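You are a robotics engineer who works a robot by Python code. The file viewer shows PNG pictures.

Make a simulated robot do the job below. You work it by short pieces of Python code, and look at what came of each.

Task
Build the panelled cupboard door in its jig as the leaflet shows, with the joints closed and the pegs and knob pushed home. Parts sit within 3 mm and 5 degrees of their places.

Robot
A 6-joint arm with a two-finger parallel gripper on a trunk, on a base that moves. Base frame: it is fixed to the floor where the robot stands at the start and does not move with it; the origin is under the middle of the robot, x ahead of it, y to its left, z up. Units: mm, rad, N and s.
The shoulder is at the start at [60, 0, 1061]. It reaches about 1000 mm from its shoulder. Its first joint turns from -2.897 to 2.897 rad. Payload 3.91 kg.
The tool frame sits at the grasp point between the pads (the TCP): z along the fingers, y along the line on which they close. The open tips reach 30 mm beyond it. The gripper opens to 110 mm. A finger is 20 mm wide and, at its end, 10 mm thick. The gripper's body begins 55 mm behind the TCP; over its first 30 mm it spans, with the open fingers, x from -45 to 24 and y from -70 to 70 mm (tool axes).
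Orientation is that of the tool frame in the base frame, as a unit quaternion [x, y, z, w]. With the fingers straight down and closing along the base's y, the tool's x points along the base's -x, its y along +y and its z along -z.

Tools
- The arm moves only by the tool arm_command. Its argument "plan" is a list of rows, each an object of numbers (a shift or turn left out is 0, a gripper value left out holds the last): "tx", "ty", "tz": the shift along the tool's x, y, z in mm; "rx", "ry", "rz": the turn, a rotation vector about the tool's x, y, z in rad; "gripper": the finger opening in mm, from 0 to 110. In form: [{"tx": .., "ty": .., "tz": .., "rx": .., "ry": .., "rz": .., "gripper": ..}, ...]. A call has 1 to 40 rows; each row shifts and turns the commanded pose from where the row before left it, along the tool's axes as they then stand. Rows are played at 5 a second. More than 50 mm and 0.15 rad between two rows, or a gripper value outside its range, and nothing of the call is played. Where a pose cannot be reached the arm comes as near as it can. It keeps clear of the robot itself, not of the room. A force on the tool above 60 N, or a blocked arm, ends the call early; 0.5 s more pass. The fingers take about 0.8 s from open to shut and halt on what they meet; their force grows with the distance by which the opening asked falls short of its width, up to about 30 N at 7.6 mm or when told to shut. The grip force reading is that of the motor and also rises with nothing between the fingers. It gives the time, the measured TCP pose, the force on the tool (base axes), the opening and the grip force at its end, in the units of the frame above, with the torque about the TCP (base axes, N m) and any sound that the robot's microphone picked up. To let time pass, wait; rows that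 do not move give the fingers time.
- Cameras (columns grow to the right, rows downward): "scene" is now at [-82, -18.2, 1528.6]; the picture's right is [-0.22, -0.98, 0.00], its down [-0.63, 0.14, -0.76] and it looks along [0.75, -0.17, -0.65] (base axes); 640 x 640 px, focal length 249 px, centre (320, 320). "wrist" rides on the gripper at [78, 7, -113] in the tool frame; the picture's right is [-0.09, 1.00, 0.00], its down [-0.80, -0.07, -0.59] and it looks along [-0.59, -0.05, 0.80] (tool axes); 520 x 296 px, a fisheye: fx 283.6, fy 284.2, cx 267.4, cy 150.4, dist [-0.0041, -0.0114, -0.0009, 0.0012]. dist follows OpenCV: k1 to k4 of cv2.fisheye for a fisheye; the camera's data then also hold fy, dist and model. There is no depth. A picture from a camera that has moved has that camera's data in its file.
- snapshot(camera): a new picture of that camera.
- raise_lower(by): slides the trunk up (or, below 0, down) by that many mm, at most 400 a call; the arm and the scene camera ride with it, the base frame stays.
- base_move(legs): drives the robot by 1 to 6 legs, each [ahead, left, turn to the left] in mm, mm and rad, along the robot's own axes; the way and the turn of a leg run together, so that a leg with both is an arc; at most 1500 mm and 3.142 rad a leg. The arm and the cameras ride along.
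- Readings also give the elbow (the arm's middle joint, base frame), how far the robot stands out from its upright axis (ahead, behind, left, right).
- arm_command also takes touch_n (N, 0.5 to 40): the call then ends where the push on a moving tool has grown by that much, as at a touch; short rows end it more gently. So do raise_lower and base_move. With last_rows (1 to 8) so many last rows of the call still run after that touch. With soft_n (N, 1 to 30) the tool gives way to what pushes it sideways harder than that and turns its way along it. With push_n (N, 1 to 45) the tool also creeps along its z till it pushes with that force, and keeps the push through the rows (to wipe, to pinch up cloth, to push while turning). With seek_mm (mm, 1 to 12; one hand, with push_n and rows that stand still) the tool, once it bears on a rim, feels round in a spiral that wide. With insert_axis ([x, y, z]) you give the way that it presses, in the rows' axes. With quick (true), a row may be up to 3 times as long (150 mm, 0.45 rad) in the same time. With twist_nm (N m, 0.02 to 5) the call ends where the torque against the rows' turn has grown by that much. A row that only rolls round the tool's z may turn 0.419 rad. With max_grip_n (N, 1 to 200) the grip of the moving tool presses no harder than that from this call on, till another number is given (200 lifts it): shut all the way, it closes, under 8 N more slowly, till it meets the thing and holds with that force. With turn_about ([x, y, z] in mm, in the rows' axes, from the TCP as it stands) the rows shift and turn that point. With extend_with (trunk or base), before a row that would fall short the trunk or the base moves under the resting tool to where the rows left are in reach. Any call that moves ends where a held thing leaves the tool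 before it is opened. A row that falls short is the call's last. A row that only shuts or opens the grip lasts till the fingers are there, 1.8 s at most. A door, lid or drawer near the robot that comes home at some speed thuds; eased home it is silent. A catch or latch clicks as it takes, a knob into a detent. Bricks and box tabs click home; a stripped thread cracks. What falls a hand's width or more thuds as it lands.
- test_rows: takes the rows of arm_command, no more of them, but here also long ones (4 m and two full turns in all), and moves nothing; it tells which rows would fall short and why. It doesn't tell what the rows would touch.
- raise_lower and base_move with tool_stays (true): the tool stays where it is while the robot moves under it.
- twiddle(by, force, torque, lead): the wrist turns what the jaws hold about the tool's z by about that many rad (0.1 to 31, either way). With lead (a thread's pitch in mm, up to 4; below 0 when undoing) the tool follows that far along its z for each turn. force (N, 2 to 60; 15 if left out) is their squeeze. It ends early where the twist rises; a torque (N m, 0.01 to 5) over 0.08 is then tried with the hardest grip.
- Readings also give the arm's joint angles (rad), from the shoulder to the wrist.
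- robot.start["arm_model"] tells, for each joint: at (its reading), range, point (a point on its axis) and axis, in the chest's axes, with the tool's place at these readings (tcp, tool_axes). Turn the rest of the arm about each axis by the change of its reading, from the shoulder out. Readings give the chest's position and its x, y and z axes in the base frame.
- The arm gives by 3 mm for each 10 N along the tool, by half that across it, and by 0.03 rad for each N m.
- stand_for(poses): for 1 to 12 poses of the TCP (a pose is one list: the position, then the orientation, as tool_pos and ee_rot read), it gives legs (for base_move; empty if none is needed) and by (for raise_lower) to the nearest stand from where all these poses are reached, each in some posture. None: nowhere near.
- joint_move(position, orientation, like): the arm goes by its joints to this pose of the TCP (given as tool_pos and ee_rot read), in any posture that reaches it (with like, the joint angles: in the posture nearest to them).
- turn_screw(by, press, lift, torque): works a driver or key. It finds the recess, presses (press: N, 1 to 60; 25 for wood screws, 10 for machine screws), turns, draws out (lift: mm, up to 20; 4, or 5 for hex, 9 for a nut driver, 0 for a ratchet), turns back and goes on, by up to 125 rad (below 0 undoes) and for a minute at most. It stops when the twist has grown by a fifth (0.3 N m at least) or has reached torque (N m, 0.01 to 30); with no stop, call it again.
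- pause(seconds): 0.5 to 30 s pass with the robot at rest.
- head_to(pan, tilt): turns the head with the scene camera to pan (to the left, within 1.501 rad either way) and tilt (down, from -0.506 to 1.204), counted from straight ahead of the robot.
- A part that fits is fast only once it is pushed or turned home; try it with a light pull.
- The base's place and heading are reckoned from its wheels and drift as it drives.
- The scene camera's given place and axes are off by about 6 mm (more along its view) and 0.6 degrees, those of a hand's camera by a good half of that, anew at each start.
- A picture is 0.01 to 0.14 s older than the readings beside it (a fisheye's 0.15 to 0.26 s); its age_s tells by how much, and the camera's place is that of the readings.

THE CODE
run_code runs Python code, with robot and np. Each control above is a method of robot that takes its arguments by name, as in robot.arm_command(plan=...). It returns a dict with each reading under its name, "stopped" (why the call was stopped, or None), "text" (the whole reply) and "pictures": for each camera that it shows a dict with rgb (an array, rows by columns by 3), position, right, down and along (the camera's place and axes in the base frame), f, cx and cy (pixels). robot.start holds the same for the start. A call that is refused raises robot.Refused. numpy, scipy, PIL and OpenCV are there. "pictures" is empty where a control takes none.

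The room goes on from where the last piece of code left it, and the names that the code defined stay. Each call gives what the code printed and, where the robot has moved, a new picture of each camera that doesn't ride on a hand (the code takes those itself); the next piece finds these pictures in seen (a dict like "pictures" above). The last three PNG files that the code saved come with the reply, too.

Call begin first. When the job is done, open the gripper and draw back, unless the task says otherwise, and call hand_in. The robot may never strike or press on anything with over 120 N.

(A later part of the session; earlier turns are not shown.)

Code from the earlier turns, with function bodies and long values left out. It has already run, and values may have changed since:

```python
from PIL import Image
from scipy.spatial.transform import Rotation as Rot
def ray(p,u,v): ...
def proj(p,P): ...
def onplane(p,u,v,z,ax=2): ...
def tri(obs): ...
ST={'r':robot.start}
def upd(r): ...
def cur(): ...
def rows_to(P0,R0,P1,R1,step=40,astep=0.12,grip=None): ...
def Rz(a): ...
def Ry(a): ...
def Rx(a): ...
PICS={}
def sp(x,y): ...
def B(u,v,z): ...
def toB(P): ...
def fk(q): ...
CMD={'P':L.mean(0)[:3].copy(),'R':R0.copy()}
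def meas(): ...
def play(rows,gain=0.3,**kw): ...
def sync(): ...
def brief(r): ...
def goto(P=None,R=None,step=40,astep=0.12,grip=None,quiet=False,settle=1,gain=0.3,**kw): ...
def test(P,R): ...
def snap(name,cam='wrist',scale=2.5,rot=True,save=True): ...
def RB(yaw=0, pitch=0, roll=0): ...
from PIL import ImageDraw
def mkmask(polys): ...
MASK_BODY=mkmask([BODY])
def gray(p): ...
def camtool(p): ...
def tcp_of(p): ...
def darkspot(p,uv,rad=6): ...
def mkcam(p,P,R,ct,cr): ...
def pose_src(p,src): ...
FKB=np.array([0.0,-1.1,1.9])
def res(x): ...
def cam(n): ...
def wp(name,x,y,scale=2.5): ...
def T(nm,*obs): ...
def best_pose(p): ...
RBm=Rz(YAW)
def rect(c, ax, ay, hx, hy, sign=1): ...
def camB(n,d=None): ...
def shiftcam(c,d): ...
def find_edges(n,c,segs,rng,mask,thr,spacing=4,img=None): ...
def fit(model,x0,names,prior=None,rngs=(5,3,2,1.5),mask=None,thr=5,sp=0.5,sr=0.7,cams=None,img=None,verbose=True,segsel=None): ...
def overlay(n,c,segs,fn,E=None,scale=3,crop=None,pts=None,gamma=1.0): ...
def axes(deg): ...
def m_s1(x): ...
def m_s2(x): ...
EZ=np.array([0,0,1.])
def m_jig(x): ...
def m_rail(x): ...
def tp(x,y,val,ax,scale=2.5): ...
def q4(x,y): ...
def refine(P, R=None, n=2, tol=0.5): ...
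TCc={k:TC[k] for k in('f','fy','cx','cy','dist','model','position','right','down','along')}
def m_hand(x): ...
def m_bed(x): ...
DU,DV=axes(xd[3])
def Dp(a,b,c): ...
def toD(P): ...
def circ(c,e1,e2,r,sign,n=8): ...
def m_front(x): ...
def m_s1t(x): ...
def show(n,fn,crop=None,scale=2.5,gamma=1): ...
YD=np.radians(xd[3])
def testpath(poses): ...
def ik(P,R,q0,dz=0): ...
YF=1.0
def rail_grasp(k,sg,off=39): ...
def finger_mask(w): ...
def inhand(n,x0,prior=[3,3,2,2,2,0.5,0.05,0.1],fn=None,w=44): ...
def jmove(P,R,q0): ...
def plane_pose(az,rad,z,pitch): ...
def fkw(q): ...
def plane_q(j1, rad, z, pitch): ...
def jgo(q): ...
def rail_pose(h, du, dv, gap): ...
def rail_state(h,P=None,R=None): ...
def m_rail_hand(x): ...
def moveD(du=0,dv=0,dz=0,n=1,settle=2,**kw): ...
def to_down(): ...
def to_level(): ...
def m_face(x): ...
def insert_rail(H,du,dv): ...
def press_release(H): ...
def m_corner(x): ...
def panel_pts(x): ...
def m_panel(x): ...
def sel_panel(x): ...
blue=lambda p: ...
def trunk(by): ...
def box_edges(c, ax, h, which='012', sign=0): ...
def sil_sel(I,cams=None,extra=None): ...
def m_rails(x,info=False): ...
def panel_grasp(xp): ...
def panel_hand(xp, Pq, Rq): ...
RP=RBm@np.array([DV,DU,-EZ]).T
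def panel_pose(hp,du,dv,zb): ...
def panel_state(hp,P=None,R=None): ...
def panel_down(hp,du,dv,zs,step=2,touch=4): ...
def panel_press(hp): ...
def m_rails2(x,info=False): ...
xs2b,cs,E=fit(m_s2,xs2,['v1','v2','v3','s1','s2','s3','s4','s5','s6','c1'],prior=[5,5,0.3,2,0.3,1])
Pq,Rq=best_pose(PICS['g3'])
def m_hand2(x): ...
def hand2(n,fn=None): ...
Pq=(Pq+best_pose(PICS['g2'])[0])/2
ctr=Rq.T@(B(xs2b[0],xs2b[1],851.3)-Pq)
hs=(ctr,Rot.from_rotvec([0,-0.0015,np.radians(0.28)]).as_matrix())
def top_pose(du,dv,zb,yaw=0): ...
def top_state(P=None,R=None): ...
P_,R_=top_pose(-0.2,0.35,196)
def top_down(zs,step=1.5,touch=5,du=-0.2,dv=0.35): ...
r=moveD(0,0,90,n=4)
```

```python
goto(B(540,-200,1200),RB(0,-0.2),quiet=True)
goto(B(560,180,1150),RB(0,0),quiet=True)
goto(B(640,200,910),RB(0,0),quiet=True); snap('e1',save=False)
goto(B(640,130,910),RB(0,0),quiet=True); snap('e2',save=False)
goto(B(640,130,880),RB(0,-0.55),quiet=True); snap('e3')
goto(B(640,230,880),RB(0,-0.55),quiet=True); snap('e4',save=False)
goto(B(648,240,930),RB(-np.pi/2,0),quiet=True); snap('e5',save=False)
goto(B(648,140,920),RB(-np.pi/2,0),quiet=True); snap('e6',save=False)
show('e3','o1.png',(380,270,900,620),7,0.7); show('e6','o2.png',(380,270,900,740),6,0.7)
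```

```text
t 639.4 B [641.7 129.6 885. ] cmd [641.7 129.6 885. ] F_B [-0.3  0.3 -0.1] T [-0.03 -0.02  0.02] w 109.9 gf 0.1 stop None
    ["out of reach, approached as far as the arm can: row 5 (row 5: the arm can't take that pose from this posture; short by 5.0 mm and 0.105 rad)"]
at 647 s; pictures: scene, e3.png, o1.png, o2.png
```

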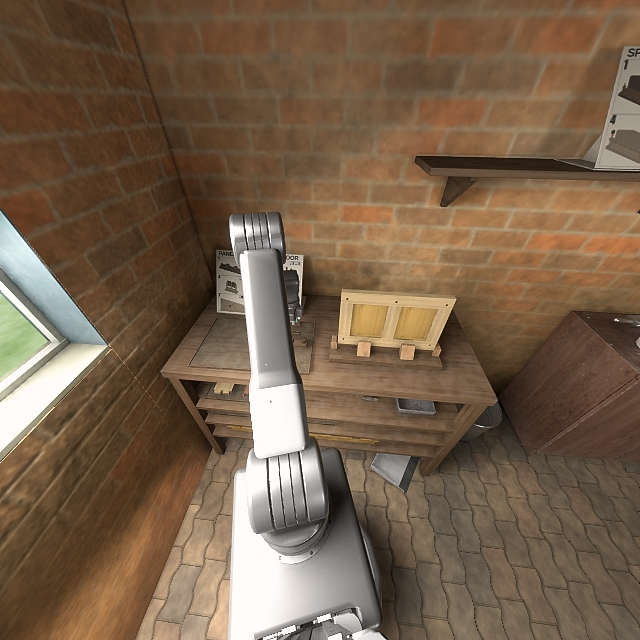

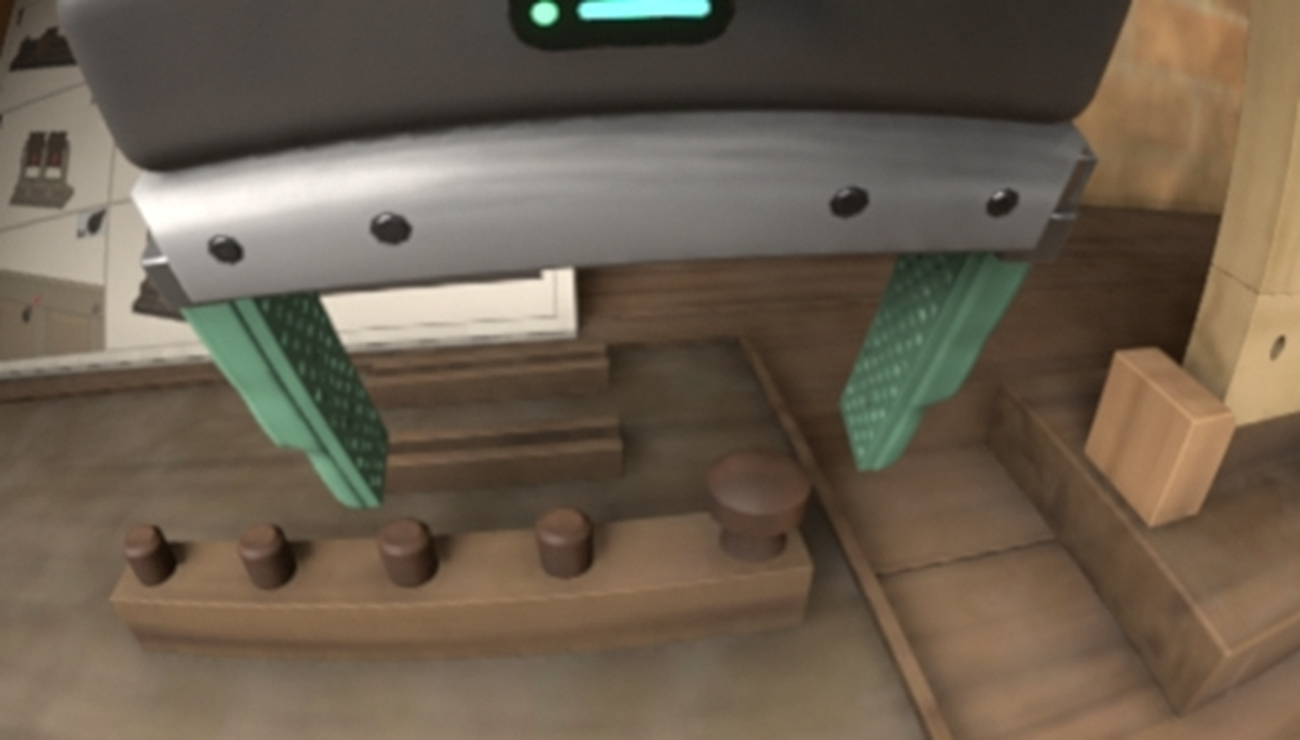

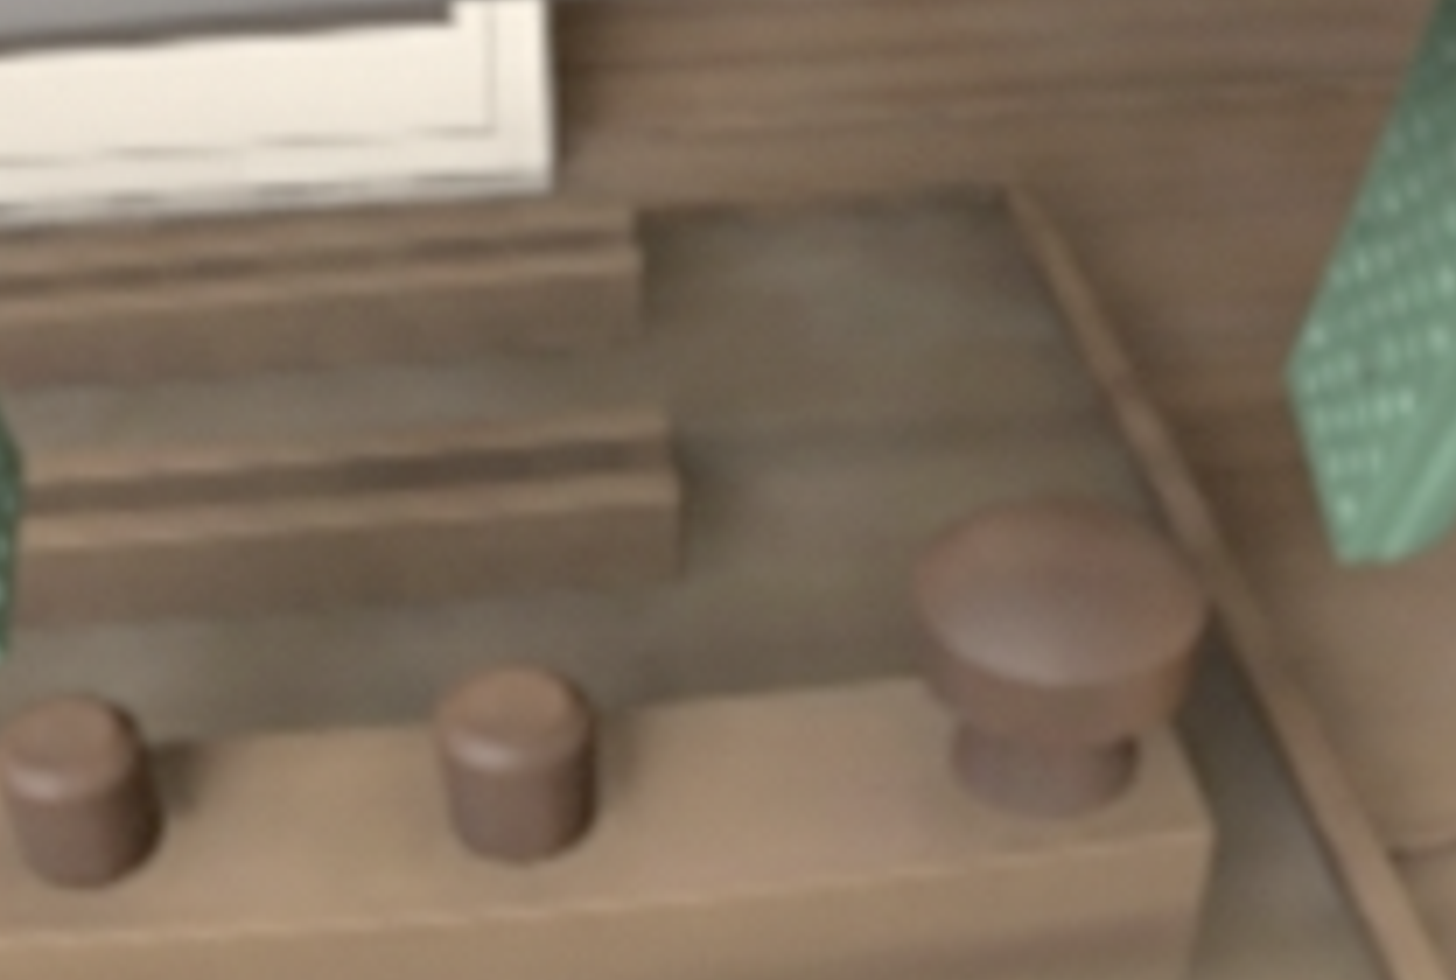

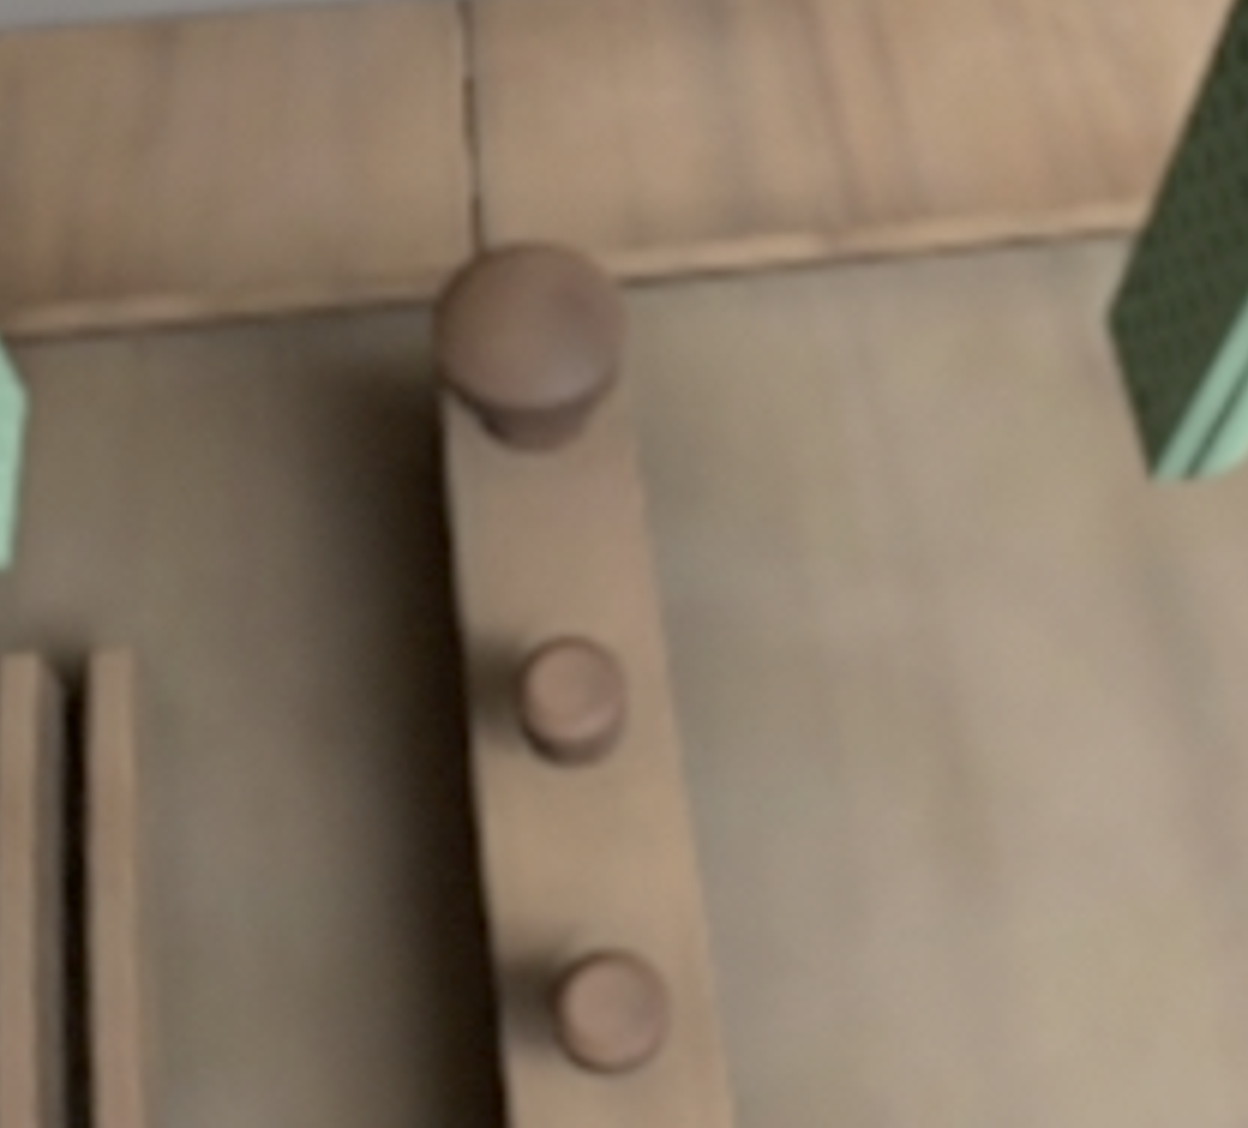

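```python
def cyl_sil(c0,axis,r,h,campos,rt=None,ends=(1,1)):
    # silhouette of a cylinder from c0 along axis (toward the camera's side)
    d=campos-c0; d=d-(d@axis)*axis; e1=d/np.linalg.norm(d); e2=np.cross(axis,e1); S=[]; rt=r if rt is None else rt
    for s in(1,-1): S.append((c0+s*r*e2+0.1*h*axis,c0+s*r*e2+0.85*h*axis,-s*e2,0))
    for a in np.radians([-65,-40,-13,13,40,65]):
        rad=np.cos(a)*e1+np.sin(a)*e2; tg=np.cross(axis,rad)
        if ends[0]: S.append((c0+r*rad-0.15*r*tg,c0+r*rad+0.15*r*tg,-rad,0))
        if ends[1]: S.append((c0+h*axis-rt*rad-0.15*r*tg,c0+h*axis-rt*rad+0.15*r*tg,rad,0))
    return S
nm=['e1','e2','e3','e4','e5','e6']; CB={n:camB(n) for n in nm}
def m_pegs(x):
    S=[]
    for n in nm:
        for i in range(4): S+=cyl_sil(np.array([x[2*i],x[2*i+1],x[8]]),EZ,x[9],x[10],CB[n]['position'])
    return S
x0=[646.2,266.7,647.7,226.5,648.6,187.4,649.6,147.9,829,6.8,11]
NS=len(m_pegs(x0))//len(nm)
redimg=lambda p:p['rgb'][...,1].astype(float)*1.0
xg,cs,E=fit(m_pegs,x0,nm,rngs=(3.5,2,1.5),segsel=lambda n,s:s//NS==nm.index(n),thr=2.5,img=redimg)
overlay('e3',cs['e3'],m_pegs(xg)[2*NS:3*NS],'o1.png',E['e3'],scale=6,crop=(100,430,850,660),gamma=0.7)
T('holder top FR corner',('e3',812,566),('e2',0,0)) if False else None
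def m_knob(x):
    S=[]
    for n in nm:
        S+=circ(np.array([x[0],x[1],x[2]]),np.array([1.,0,0]),np.array([0,1.,0]),x[3],0,16)
    return S
xk,cs,E=fit(m_knob,[652,96.5,846,13],['e1','e2','e3','e6'],rngs=(4,2,1.5),segsel=lambda n,s:s<16,thr=2,img=redimg)
overlay('e3',cs['e3'],m_knob(xk)[:16],'o2.png',E['e3'],scale=8,crop=(660,420,860,600),gamma=0.7)
overlay('e6',cs['e6'],m_knob(xk)[:16],'o3.png',E['e6'],scale=8,crop=(520,330,700,500),gamma=0.7)
```

```text
x [645.84 264.6  646.98 225.13 648.18 185.73 649.35 146.31 830.52   6.77  10.82] 
sd [0.28 0.26 0.28 0.23 0.28 0.23 0.28 0.26 0.46 0.04 0.14] n 770 med 0.24 D [0.48 0.8  0.4  0.33 0.18 0.3 ]
x [651.27  98.68 850.37  12.75] 
sd [0.43 0.4  0.69 0.08] n 136 med 0.29 D [0.58 1.12 0.58 0.52 0.21 0.14]
at 647 s; pictures: o1.png, o2.png, o3.png
```

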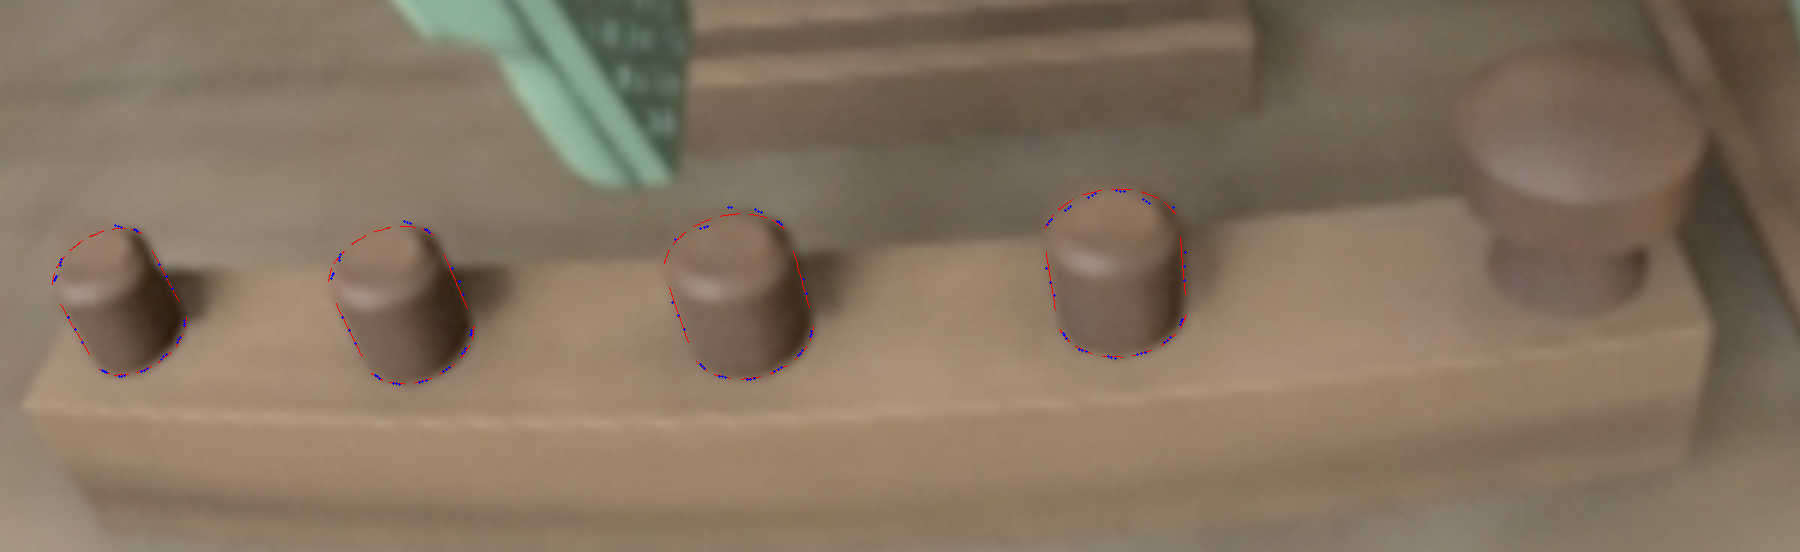

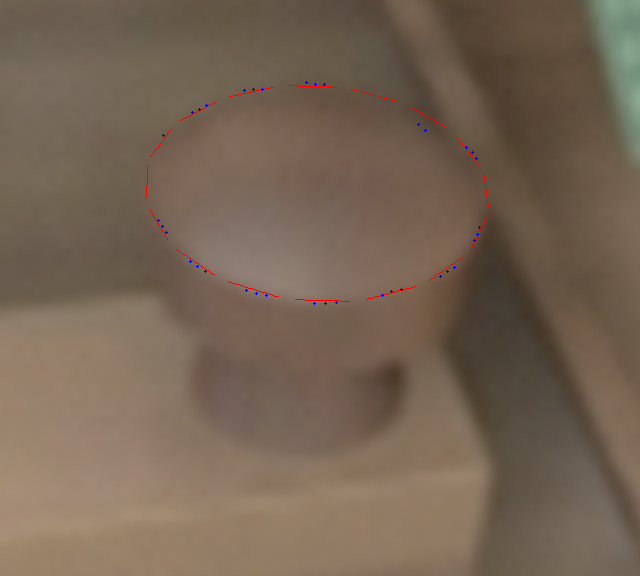

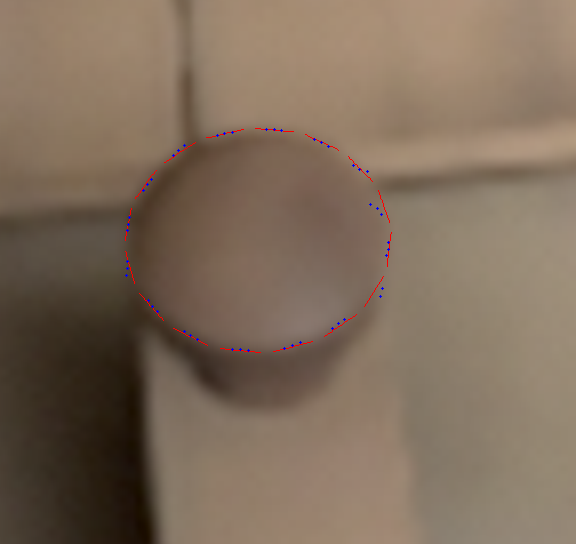

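```python
def peg_grasp(i,z=862):
    R=RB(np.radians(1.7)); return B(xg[2*i],xg[2*i+1],z)-YF*R[:,1],R
Pg,Rg=peg_grasp(0)
goto(B(646,230,930),Rg,grip=23,quiet=True)
refine(Pg+[0,0,20],Rg,3)
snap('y1',save=False)
r=goto(Pg+[0,0,-5],Rg,step=1.5,touch_n=3,settle=2)
m=meas(); print(toB(m[0]),toB(m[2]-FKB))
snap('y2',save=False); show('y2','o1.png',(430,260,830,620),7,0.7)
```

```text
err B [-0.3  -0.49  0.28] rot mrad [-2.  -0.3  1.4]
t 657.1 B [645.7 263.8 859.1] cmd [645.7 263.8 859.1] F_B [ 0.8 -0.7  0.6] T [-0.02 -0.03  0.02] w 23.0 gf 0.1 stop stopped in row 18: the force on the tool changed by as much as was asked; the commanded pose now lies on the row's line, as far along as the tool got
    ["stopped in row 18: the force on the tool changed by as much as was asked; the commanded pose now lies on the row's line, as far along as the tool got"]
[645.694 263.806 859.1  ] [645.859 263.322 858.266]
at 658 s; pictures: scene, o1.png
```

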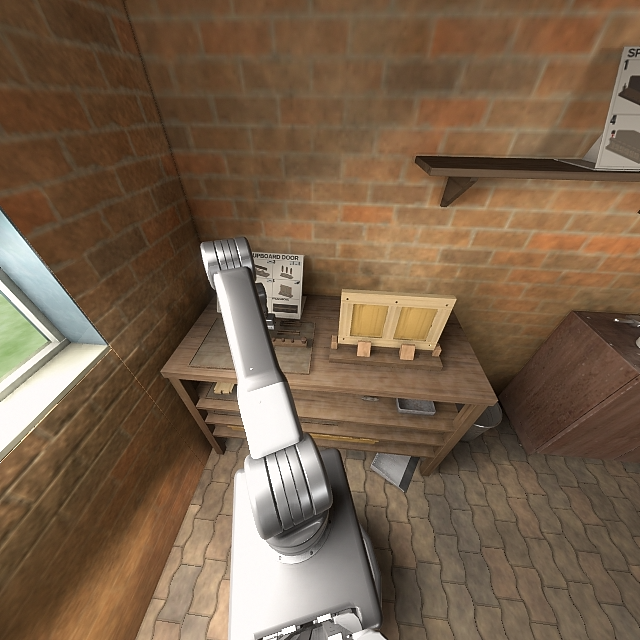

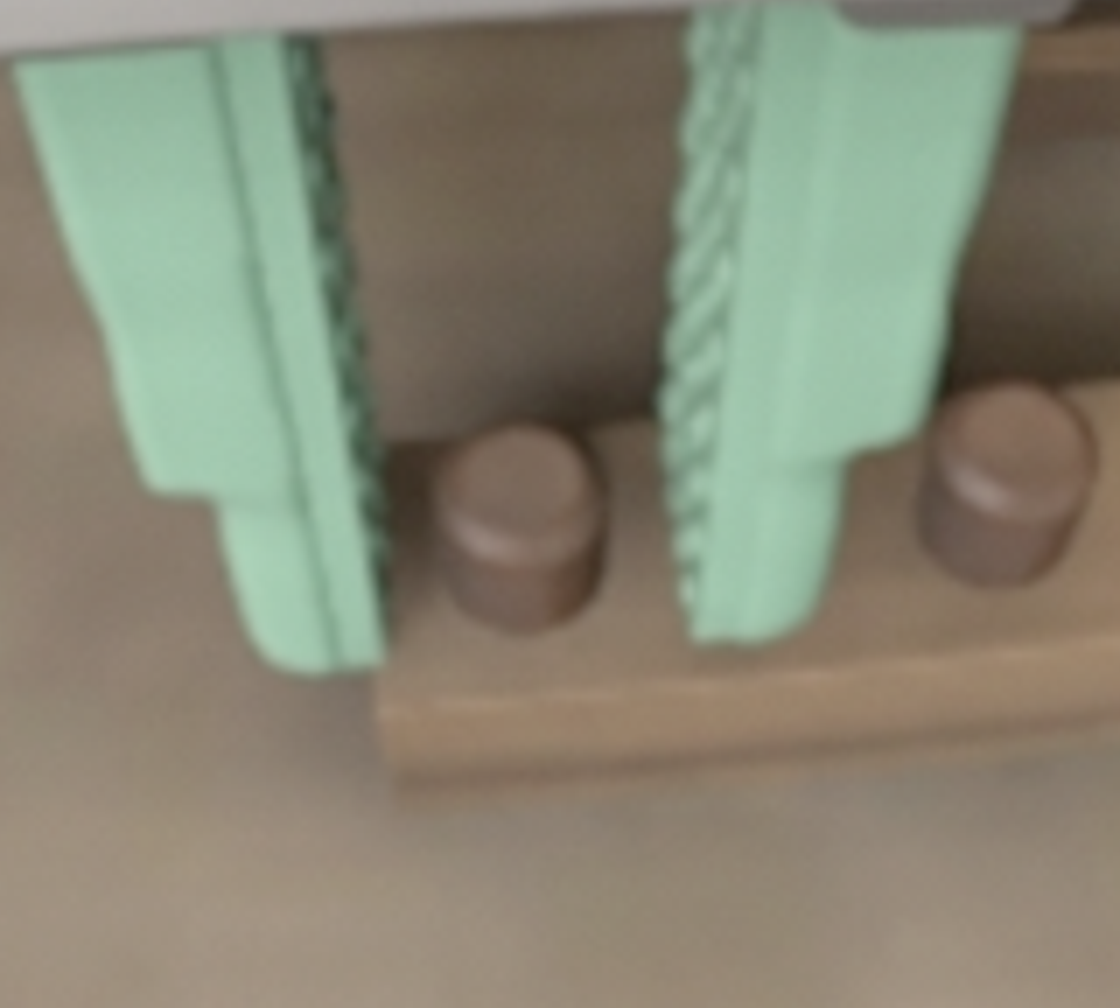

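```python
goto(CMD['P']+B(0,1.2,1.3),quiet=True,gain=0)
r=play([{'gripper':0},{},{},{}]); brief(r)
snap('y3',save=False); print(toB(best_pose(PICS['y3'])[0]))
r=goto(CMD['P']+[0,0,30],step=3,settle=3,touch_n=10)
goto(CMD['P']+[0,0,40],quiet=True)
snap('y4',save=False)
a=show('y3',None,(480,300,780,620),9,0.7); b=show('y4',None,(480,300,780,620),9,0.7)
Image.fromarray(np.hstack([np.array(a),np.array(b)])).save('o1.png')
```

```text
t 659.5 B [645.8 264.4 861.2] cmd [645.7 264.8 860.6] F_B [ 0.8 -0.4  0.5] T [ 0.01 -0.02  0.02] w 12.8 gf 30.2 stop None
    ['meanF_B [0.06 0.09 0.3 ]']
[645.782 264.785 860.426]
t 662.8 B [647.1 265.3 889.5] cmd [646.1 265.  890.3] F_B [ 1.   0.5 -0.6] T [-0.03 -0.02 -0.01] w 12.8 gf 29.8 stop None
    ['meanF_B [-0.14  0.04 -0.2 ]']
at 664 s; pictures: scene
```

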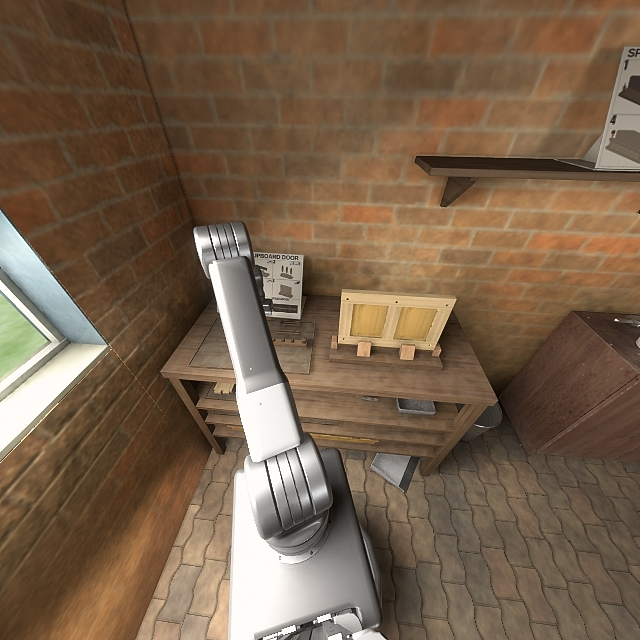

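View /workdir/runs/start0/o1.png

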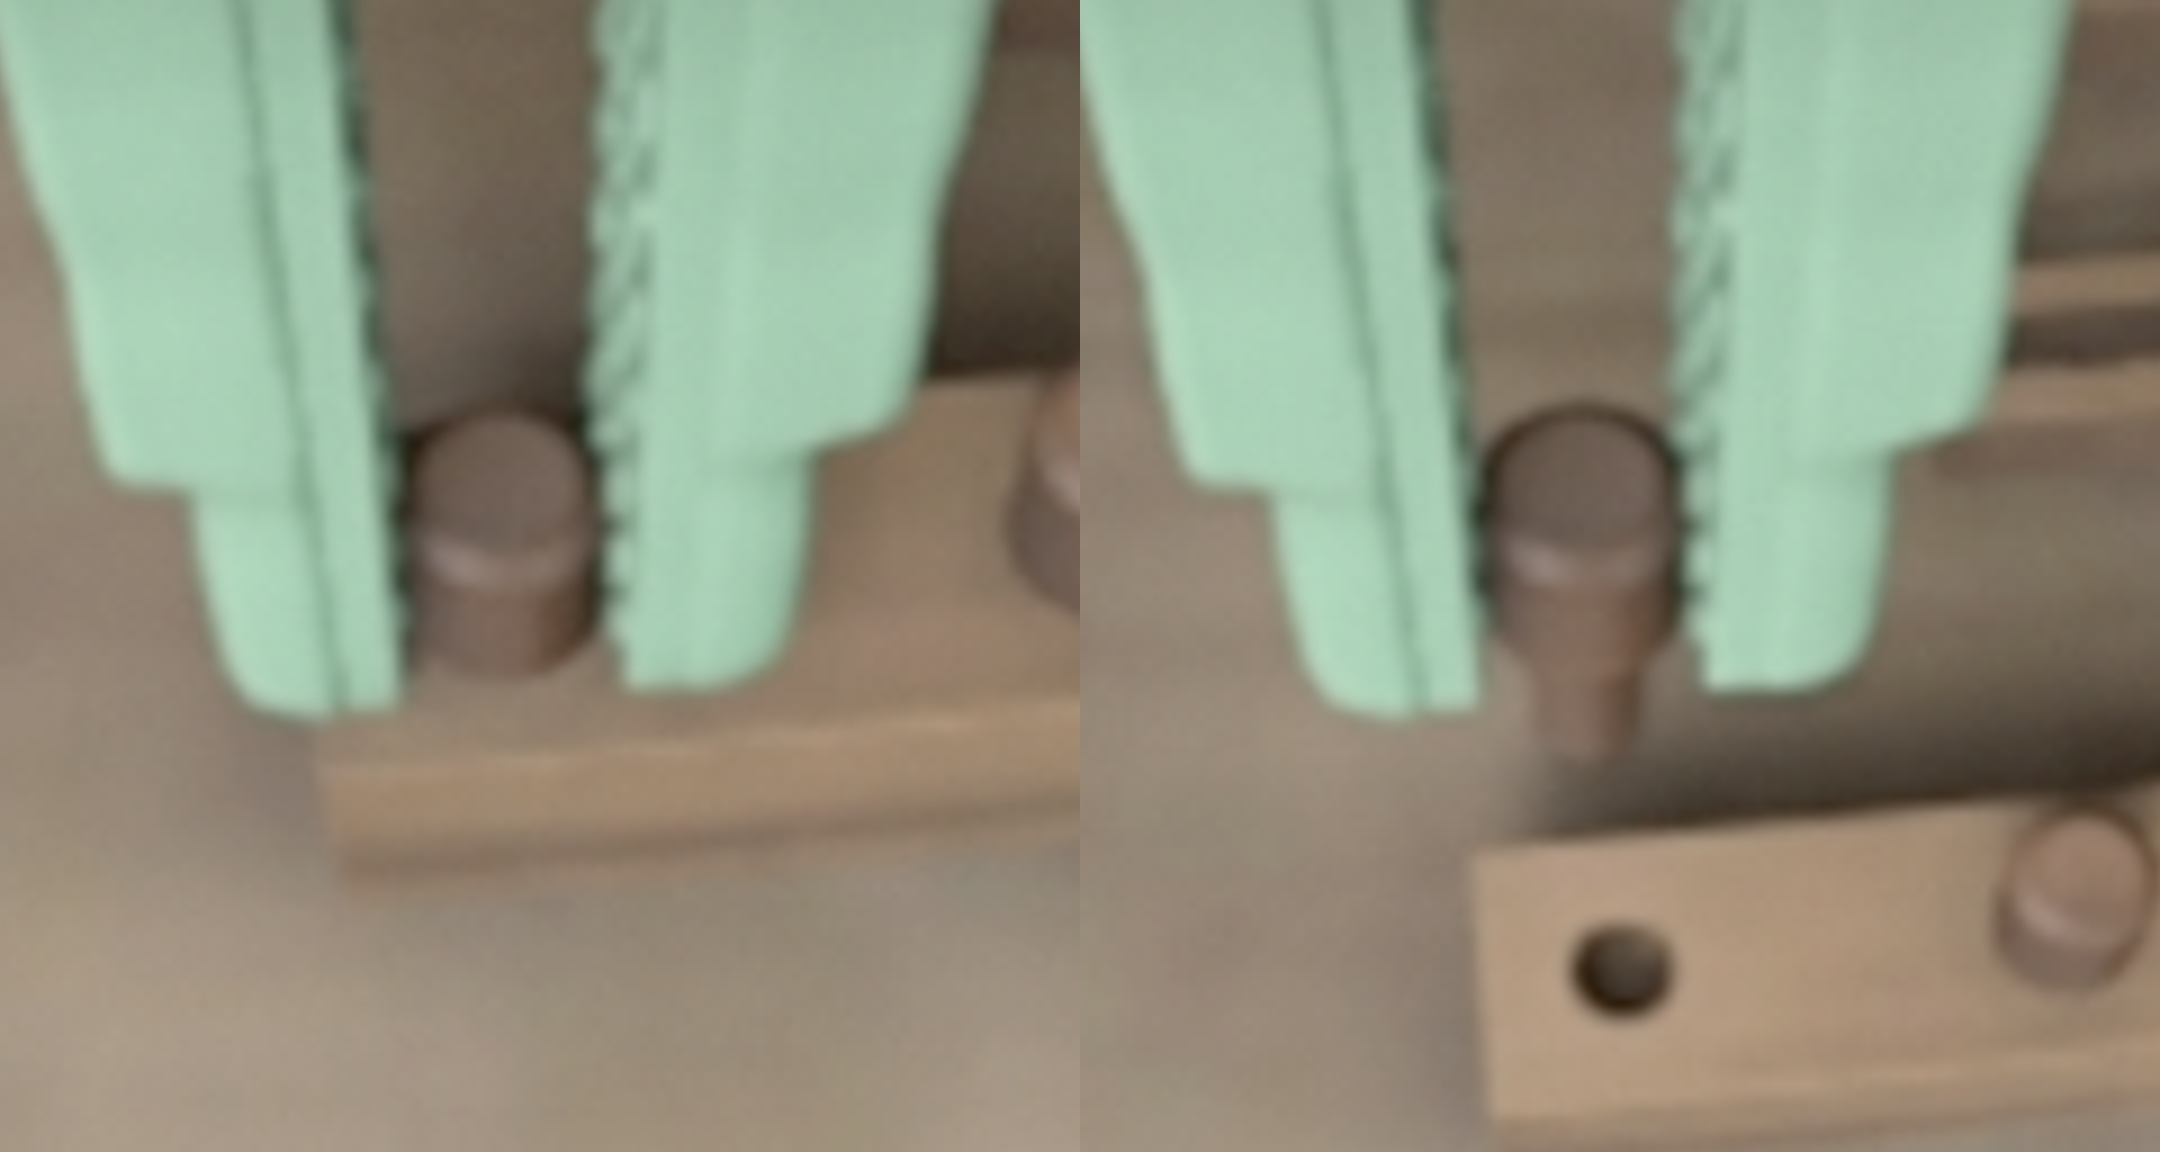

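```python
goto(B(560,200,1230),RB(0),quiet=True)
trunk(-60)
def to_level():
    P,R=fkw(plane_q(0.30,480,1190,0.2)); goto(P,R,quiet=True)
    for pt in(0.7,1.35,1.55): jgo(plane_q(0.30,480,1190,pt))
def to_down():
    P,R=fkw(plane_q(0.30,480,1190,1.55)); goto(P,R,quiet=True)
    for pt in(1.35,0.7,0.1): jgo(plane_q(0.30,480,1190,pt))
for pt in(0.2,0.7,1.35,1.55): q=plane_q(0.30,480,1190,pt); print(q,toB(fkw(q)[0]))
to_level()
goto(RBm@Dp(-90,130,225),RB(YD,-np.pi/2+0.1),quiet=True); snap('z1')
goto(RBm@Dp(-90,-35,225),RB(YD,-np.pi/2+0.1),quiet=True); snap('z2',save=False)
goto(RBm@Dp(-90,-130,225),RB(YD,-np.pi/2+0.1),quiet=True); snap('z3')
print(ST['r']['joint angles'])
```

```text
trunk -58.5 None
t 667.6 B [ 561.5  197.5 1170.8] cmd [ 560.4  199.6 1171.9] F_B [ 0.1 -0.4  0.3] T [0.   0.   0.03] w 12.8 gf 29.5 stop None
[0.3   0.324 0.    1.365 0.    1.253 0.   ] [ 539.951  -36.529 1190.   ]
[0.3   0.154 0.    1.69  0.    0.598 0.   ] [ 539.951  -36.529 1190.   ]
[ 0.3    0.173  0.     2.045  0.    -0.425  0.   ] [ 539.951  -36.529 1190.   ]
[ 0.3    0.261  0.     2.112  0.    -0.781  0.   ] [ 539.951  -36.529 1190.   ]
[ 538.6  -37.6 1190. ] [0.3, 0.154, 0.0, 1.695, -0.002, 0.593, 0.003] None
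[ 538.3  -37.9 1189.6] [0.302, 0.173, 0.0, 2.047, 0.0, -0.428, 0.0] None
[ 538.2  -37.8 1190.1] [0.302, 0.262, 0.0, 2.117, -0.002, -0.785, 0.002] None
[1.161, 0.726, 0.0, 1.707, -1.045, -1.045, 0.597]
at 681 s; pictures: scene, z1.png, z3.png
```

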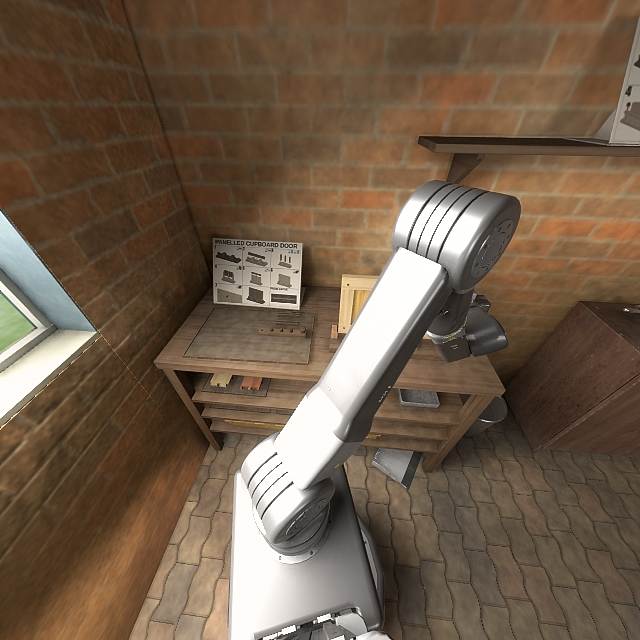

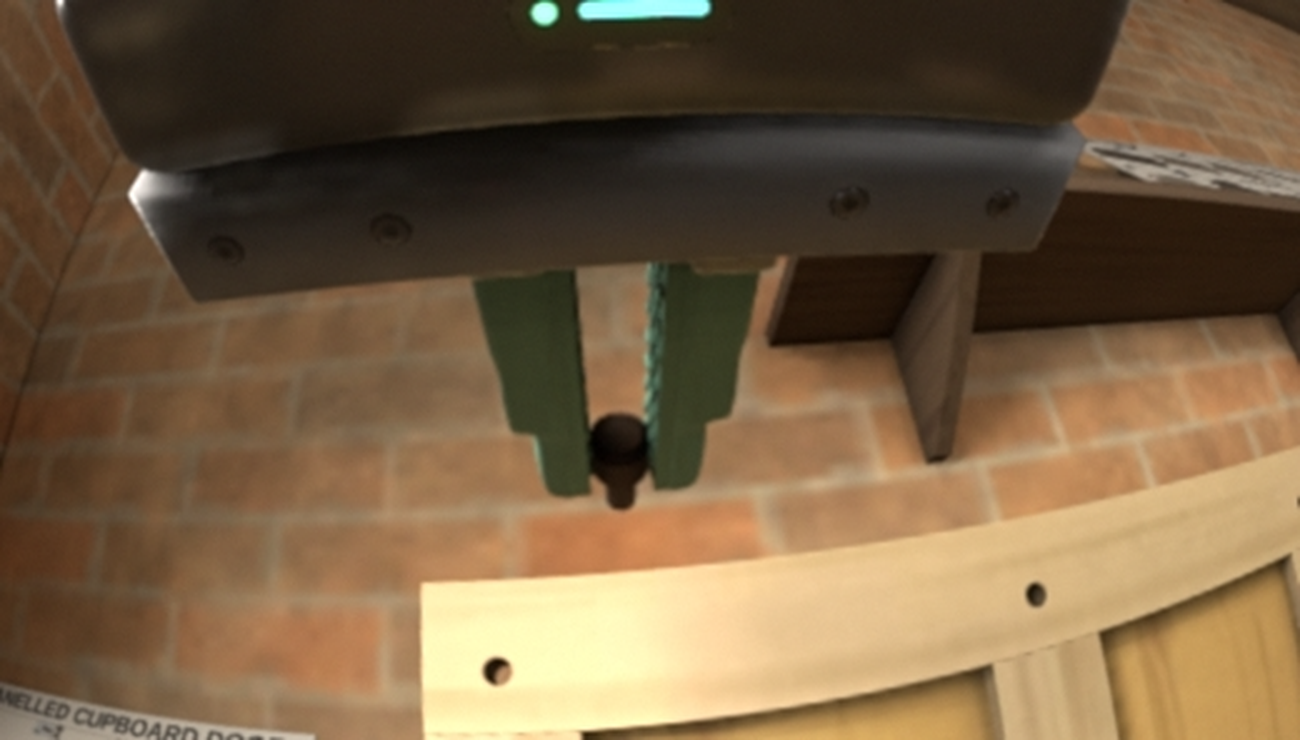

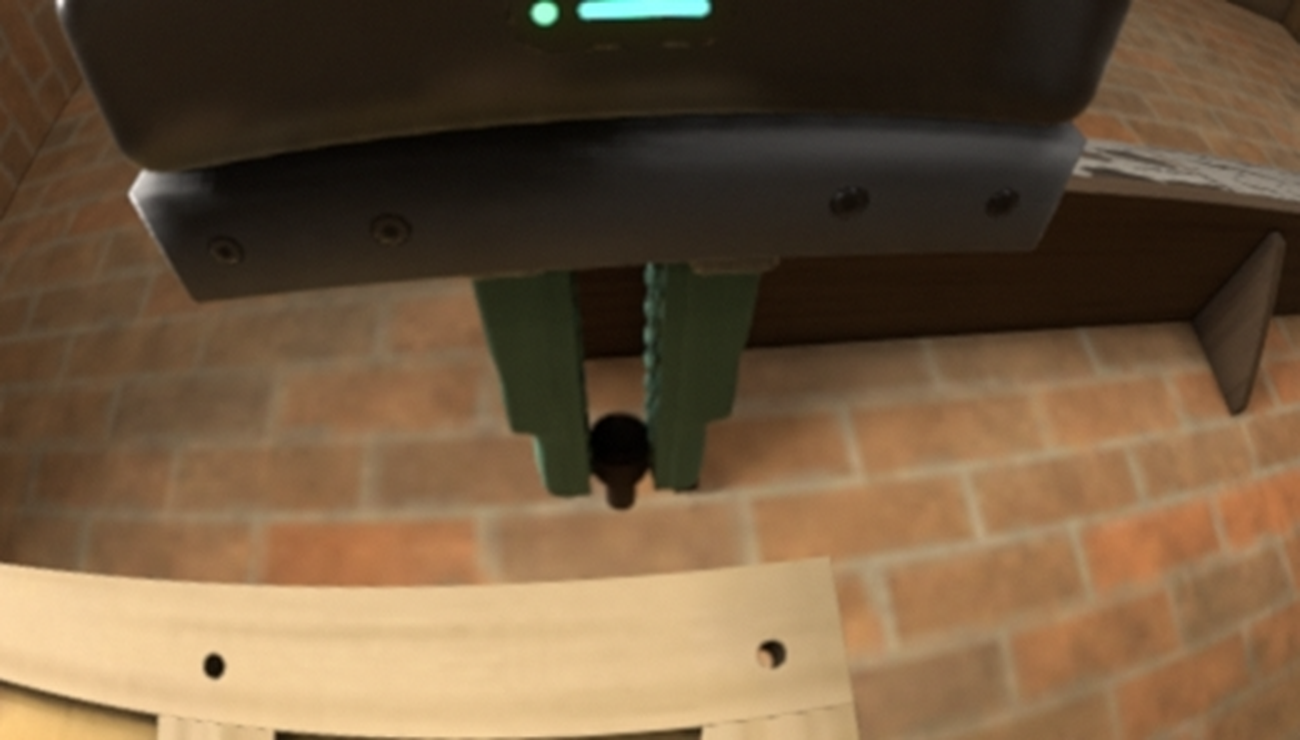

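```python
ims=[]
for nme,v in(('z4',-173),('z5',-6),('z6',161)):
    goto(RBm@Dp(-75,v,205),RB(YD,-np.pi/2+0.28),quiet=True); snap(nme,save=False)
    ims.append(np.array(show(nme,None,(480,520,800,740),5,1)))
Image.fromarray(np.hstack(ims)).save('o1.png')
def m_top(x):
    du,dv,zb,sl,yaw,Hh,zh,r=x; S=[]
    P=lambda b,c:Dp(-11+du-np.radians(yaw)*b,b+dv,zb+c+sl*b/1000)
    for a,b in[(-186,-90),(-90,0),(0,90),(90,186)]: S.append((P(a,Hh),P(b,Hh),-EZ,0))
    for a,b in[(-140,-27),(27,140)]: S.append((P(a,0),P(b,0),EZ,1))
    for s in(1,-1): S.append((P(s*189,2),P(s*189,42),-s*DV,0))
    for s in(1,0,-1): S+=circ(P(s*167,zh),DV,EZ,r,-1)
    return S
MP=finger_mask(13); 
pm=Image.new('L',(520,296),0); ImageDraw.Draw(pm).ellipse([520-660/2.5,296-520/2.5,520-580/2.5,296-405/2.5],fill=255); MP=MP|(np.array(pm)>0)
xt,cs,E=fit(m_top,[0,0.5,160,0,0,44,17.7,3.8],['z1','z2','z3','z4','z5','z6'],mask=MP,rngs=(4,2,1.5))
overlay('z5',cs['z5'],m_top(xt),'o2.png',E['z5'])
def m_peg(x):
    px,py,tx,ty,L,rs,z0=x; ax=np.array([np.radians(tx),np.radians(ty),1.]); ax/=np.linalg.norm(ax); c=np.array([px,py,z0])
    A=cyl_sil(c,-ax,6.75,11,TCc['position']); Bs=cyl_sil(c+L*ax,-ax,rs,L*0.55,TCc['position'],ends=(1,0))
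    return A[2:]+Bs
def pegfit(n,x0=[0,1,0,0,18,3.6,29.7],prior=[3,3,2,2,5,1,0.3],fn=None):
    x,cs,E=fit(m_peg,x0,[n],prior=prior,cams={n:TCc},mask=MASK_BODY,sp=0.01,sr=0.01,rngs=(3,2,1.5),thr=3,segsel=lambda n,s:s not in(2,4,6,8)or False)
    if fn: overlay(n,TCc,m_peg(x),fn,E[n],scale=14,crop=(560,390,680,530),gamma=0.7)
    return x
pk=pegfit('z3',fn='o3.png')
```

```text
x [ -0.17   1.19 161.15   4.16   0.02  44.88  17.97   3.93] 
sd [0.22 0.22 0.21 0.37 0.05 0.04 0.05 0.03] n 1161 med 0.15 D [0.81 1.12 0.91 0.77 0.3  0.45]
x [ 1.11  1.26 -0.94 -0.58 18.01  3.59 29.75] 
sd [0.32 0.11 1.82 0.45 1.73 0.14 0.3 ] n 48 med 0.14 D [0. 0. 0. 0. 0. 0.]
at 687 s; pictures: scene, o1.png, o2.png, o3.png
```

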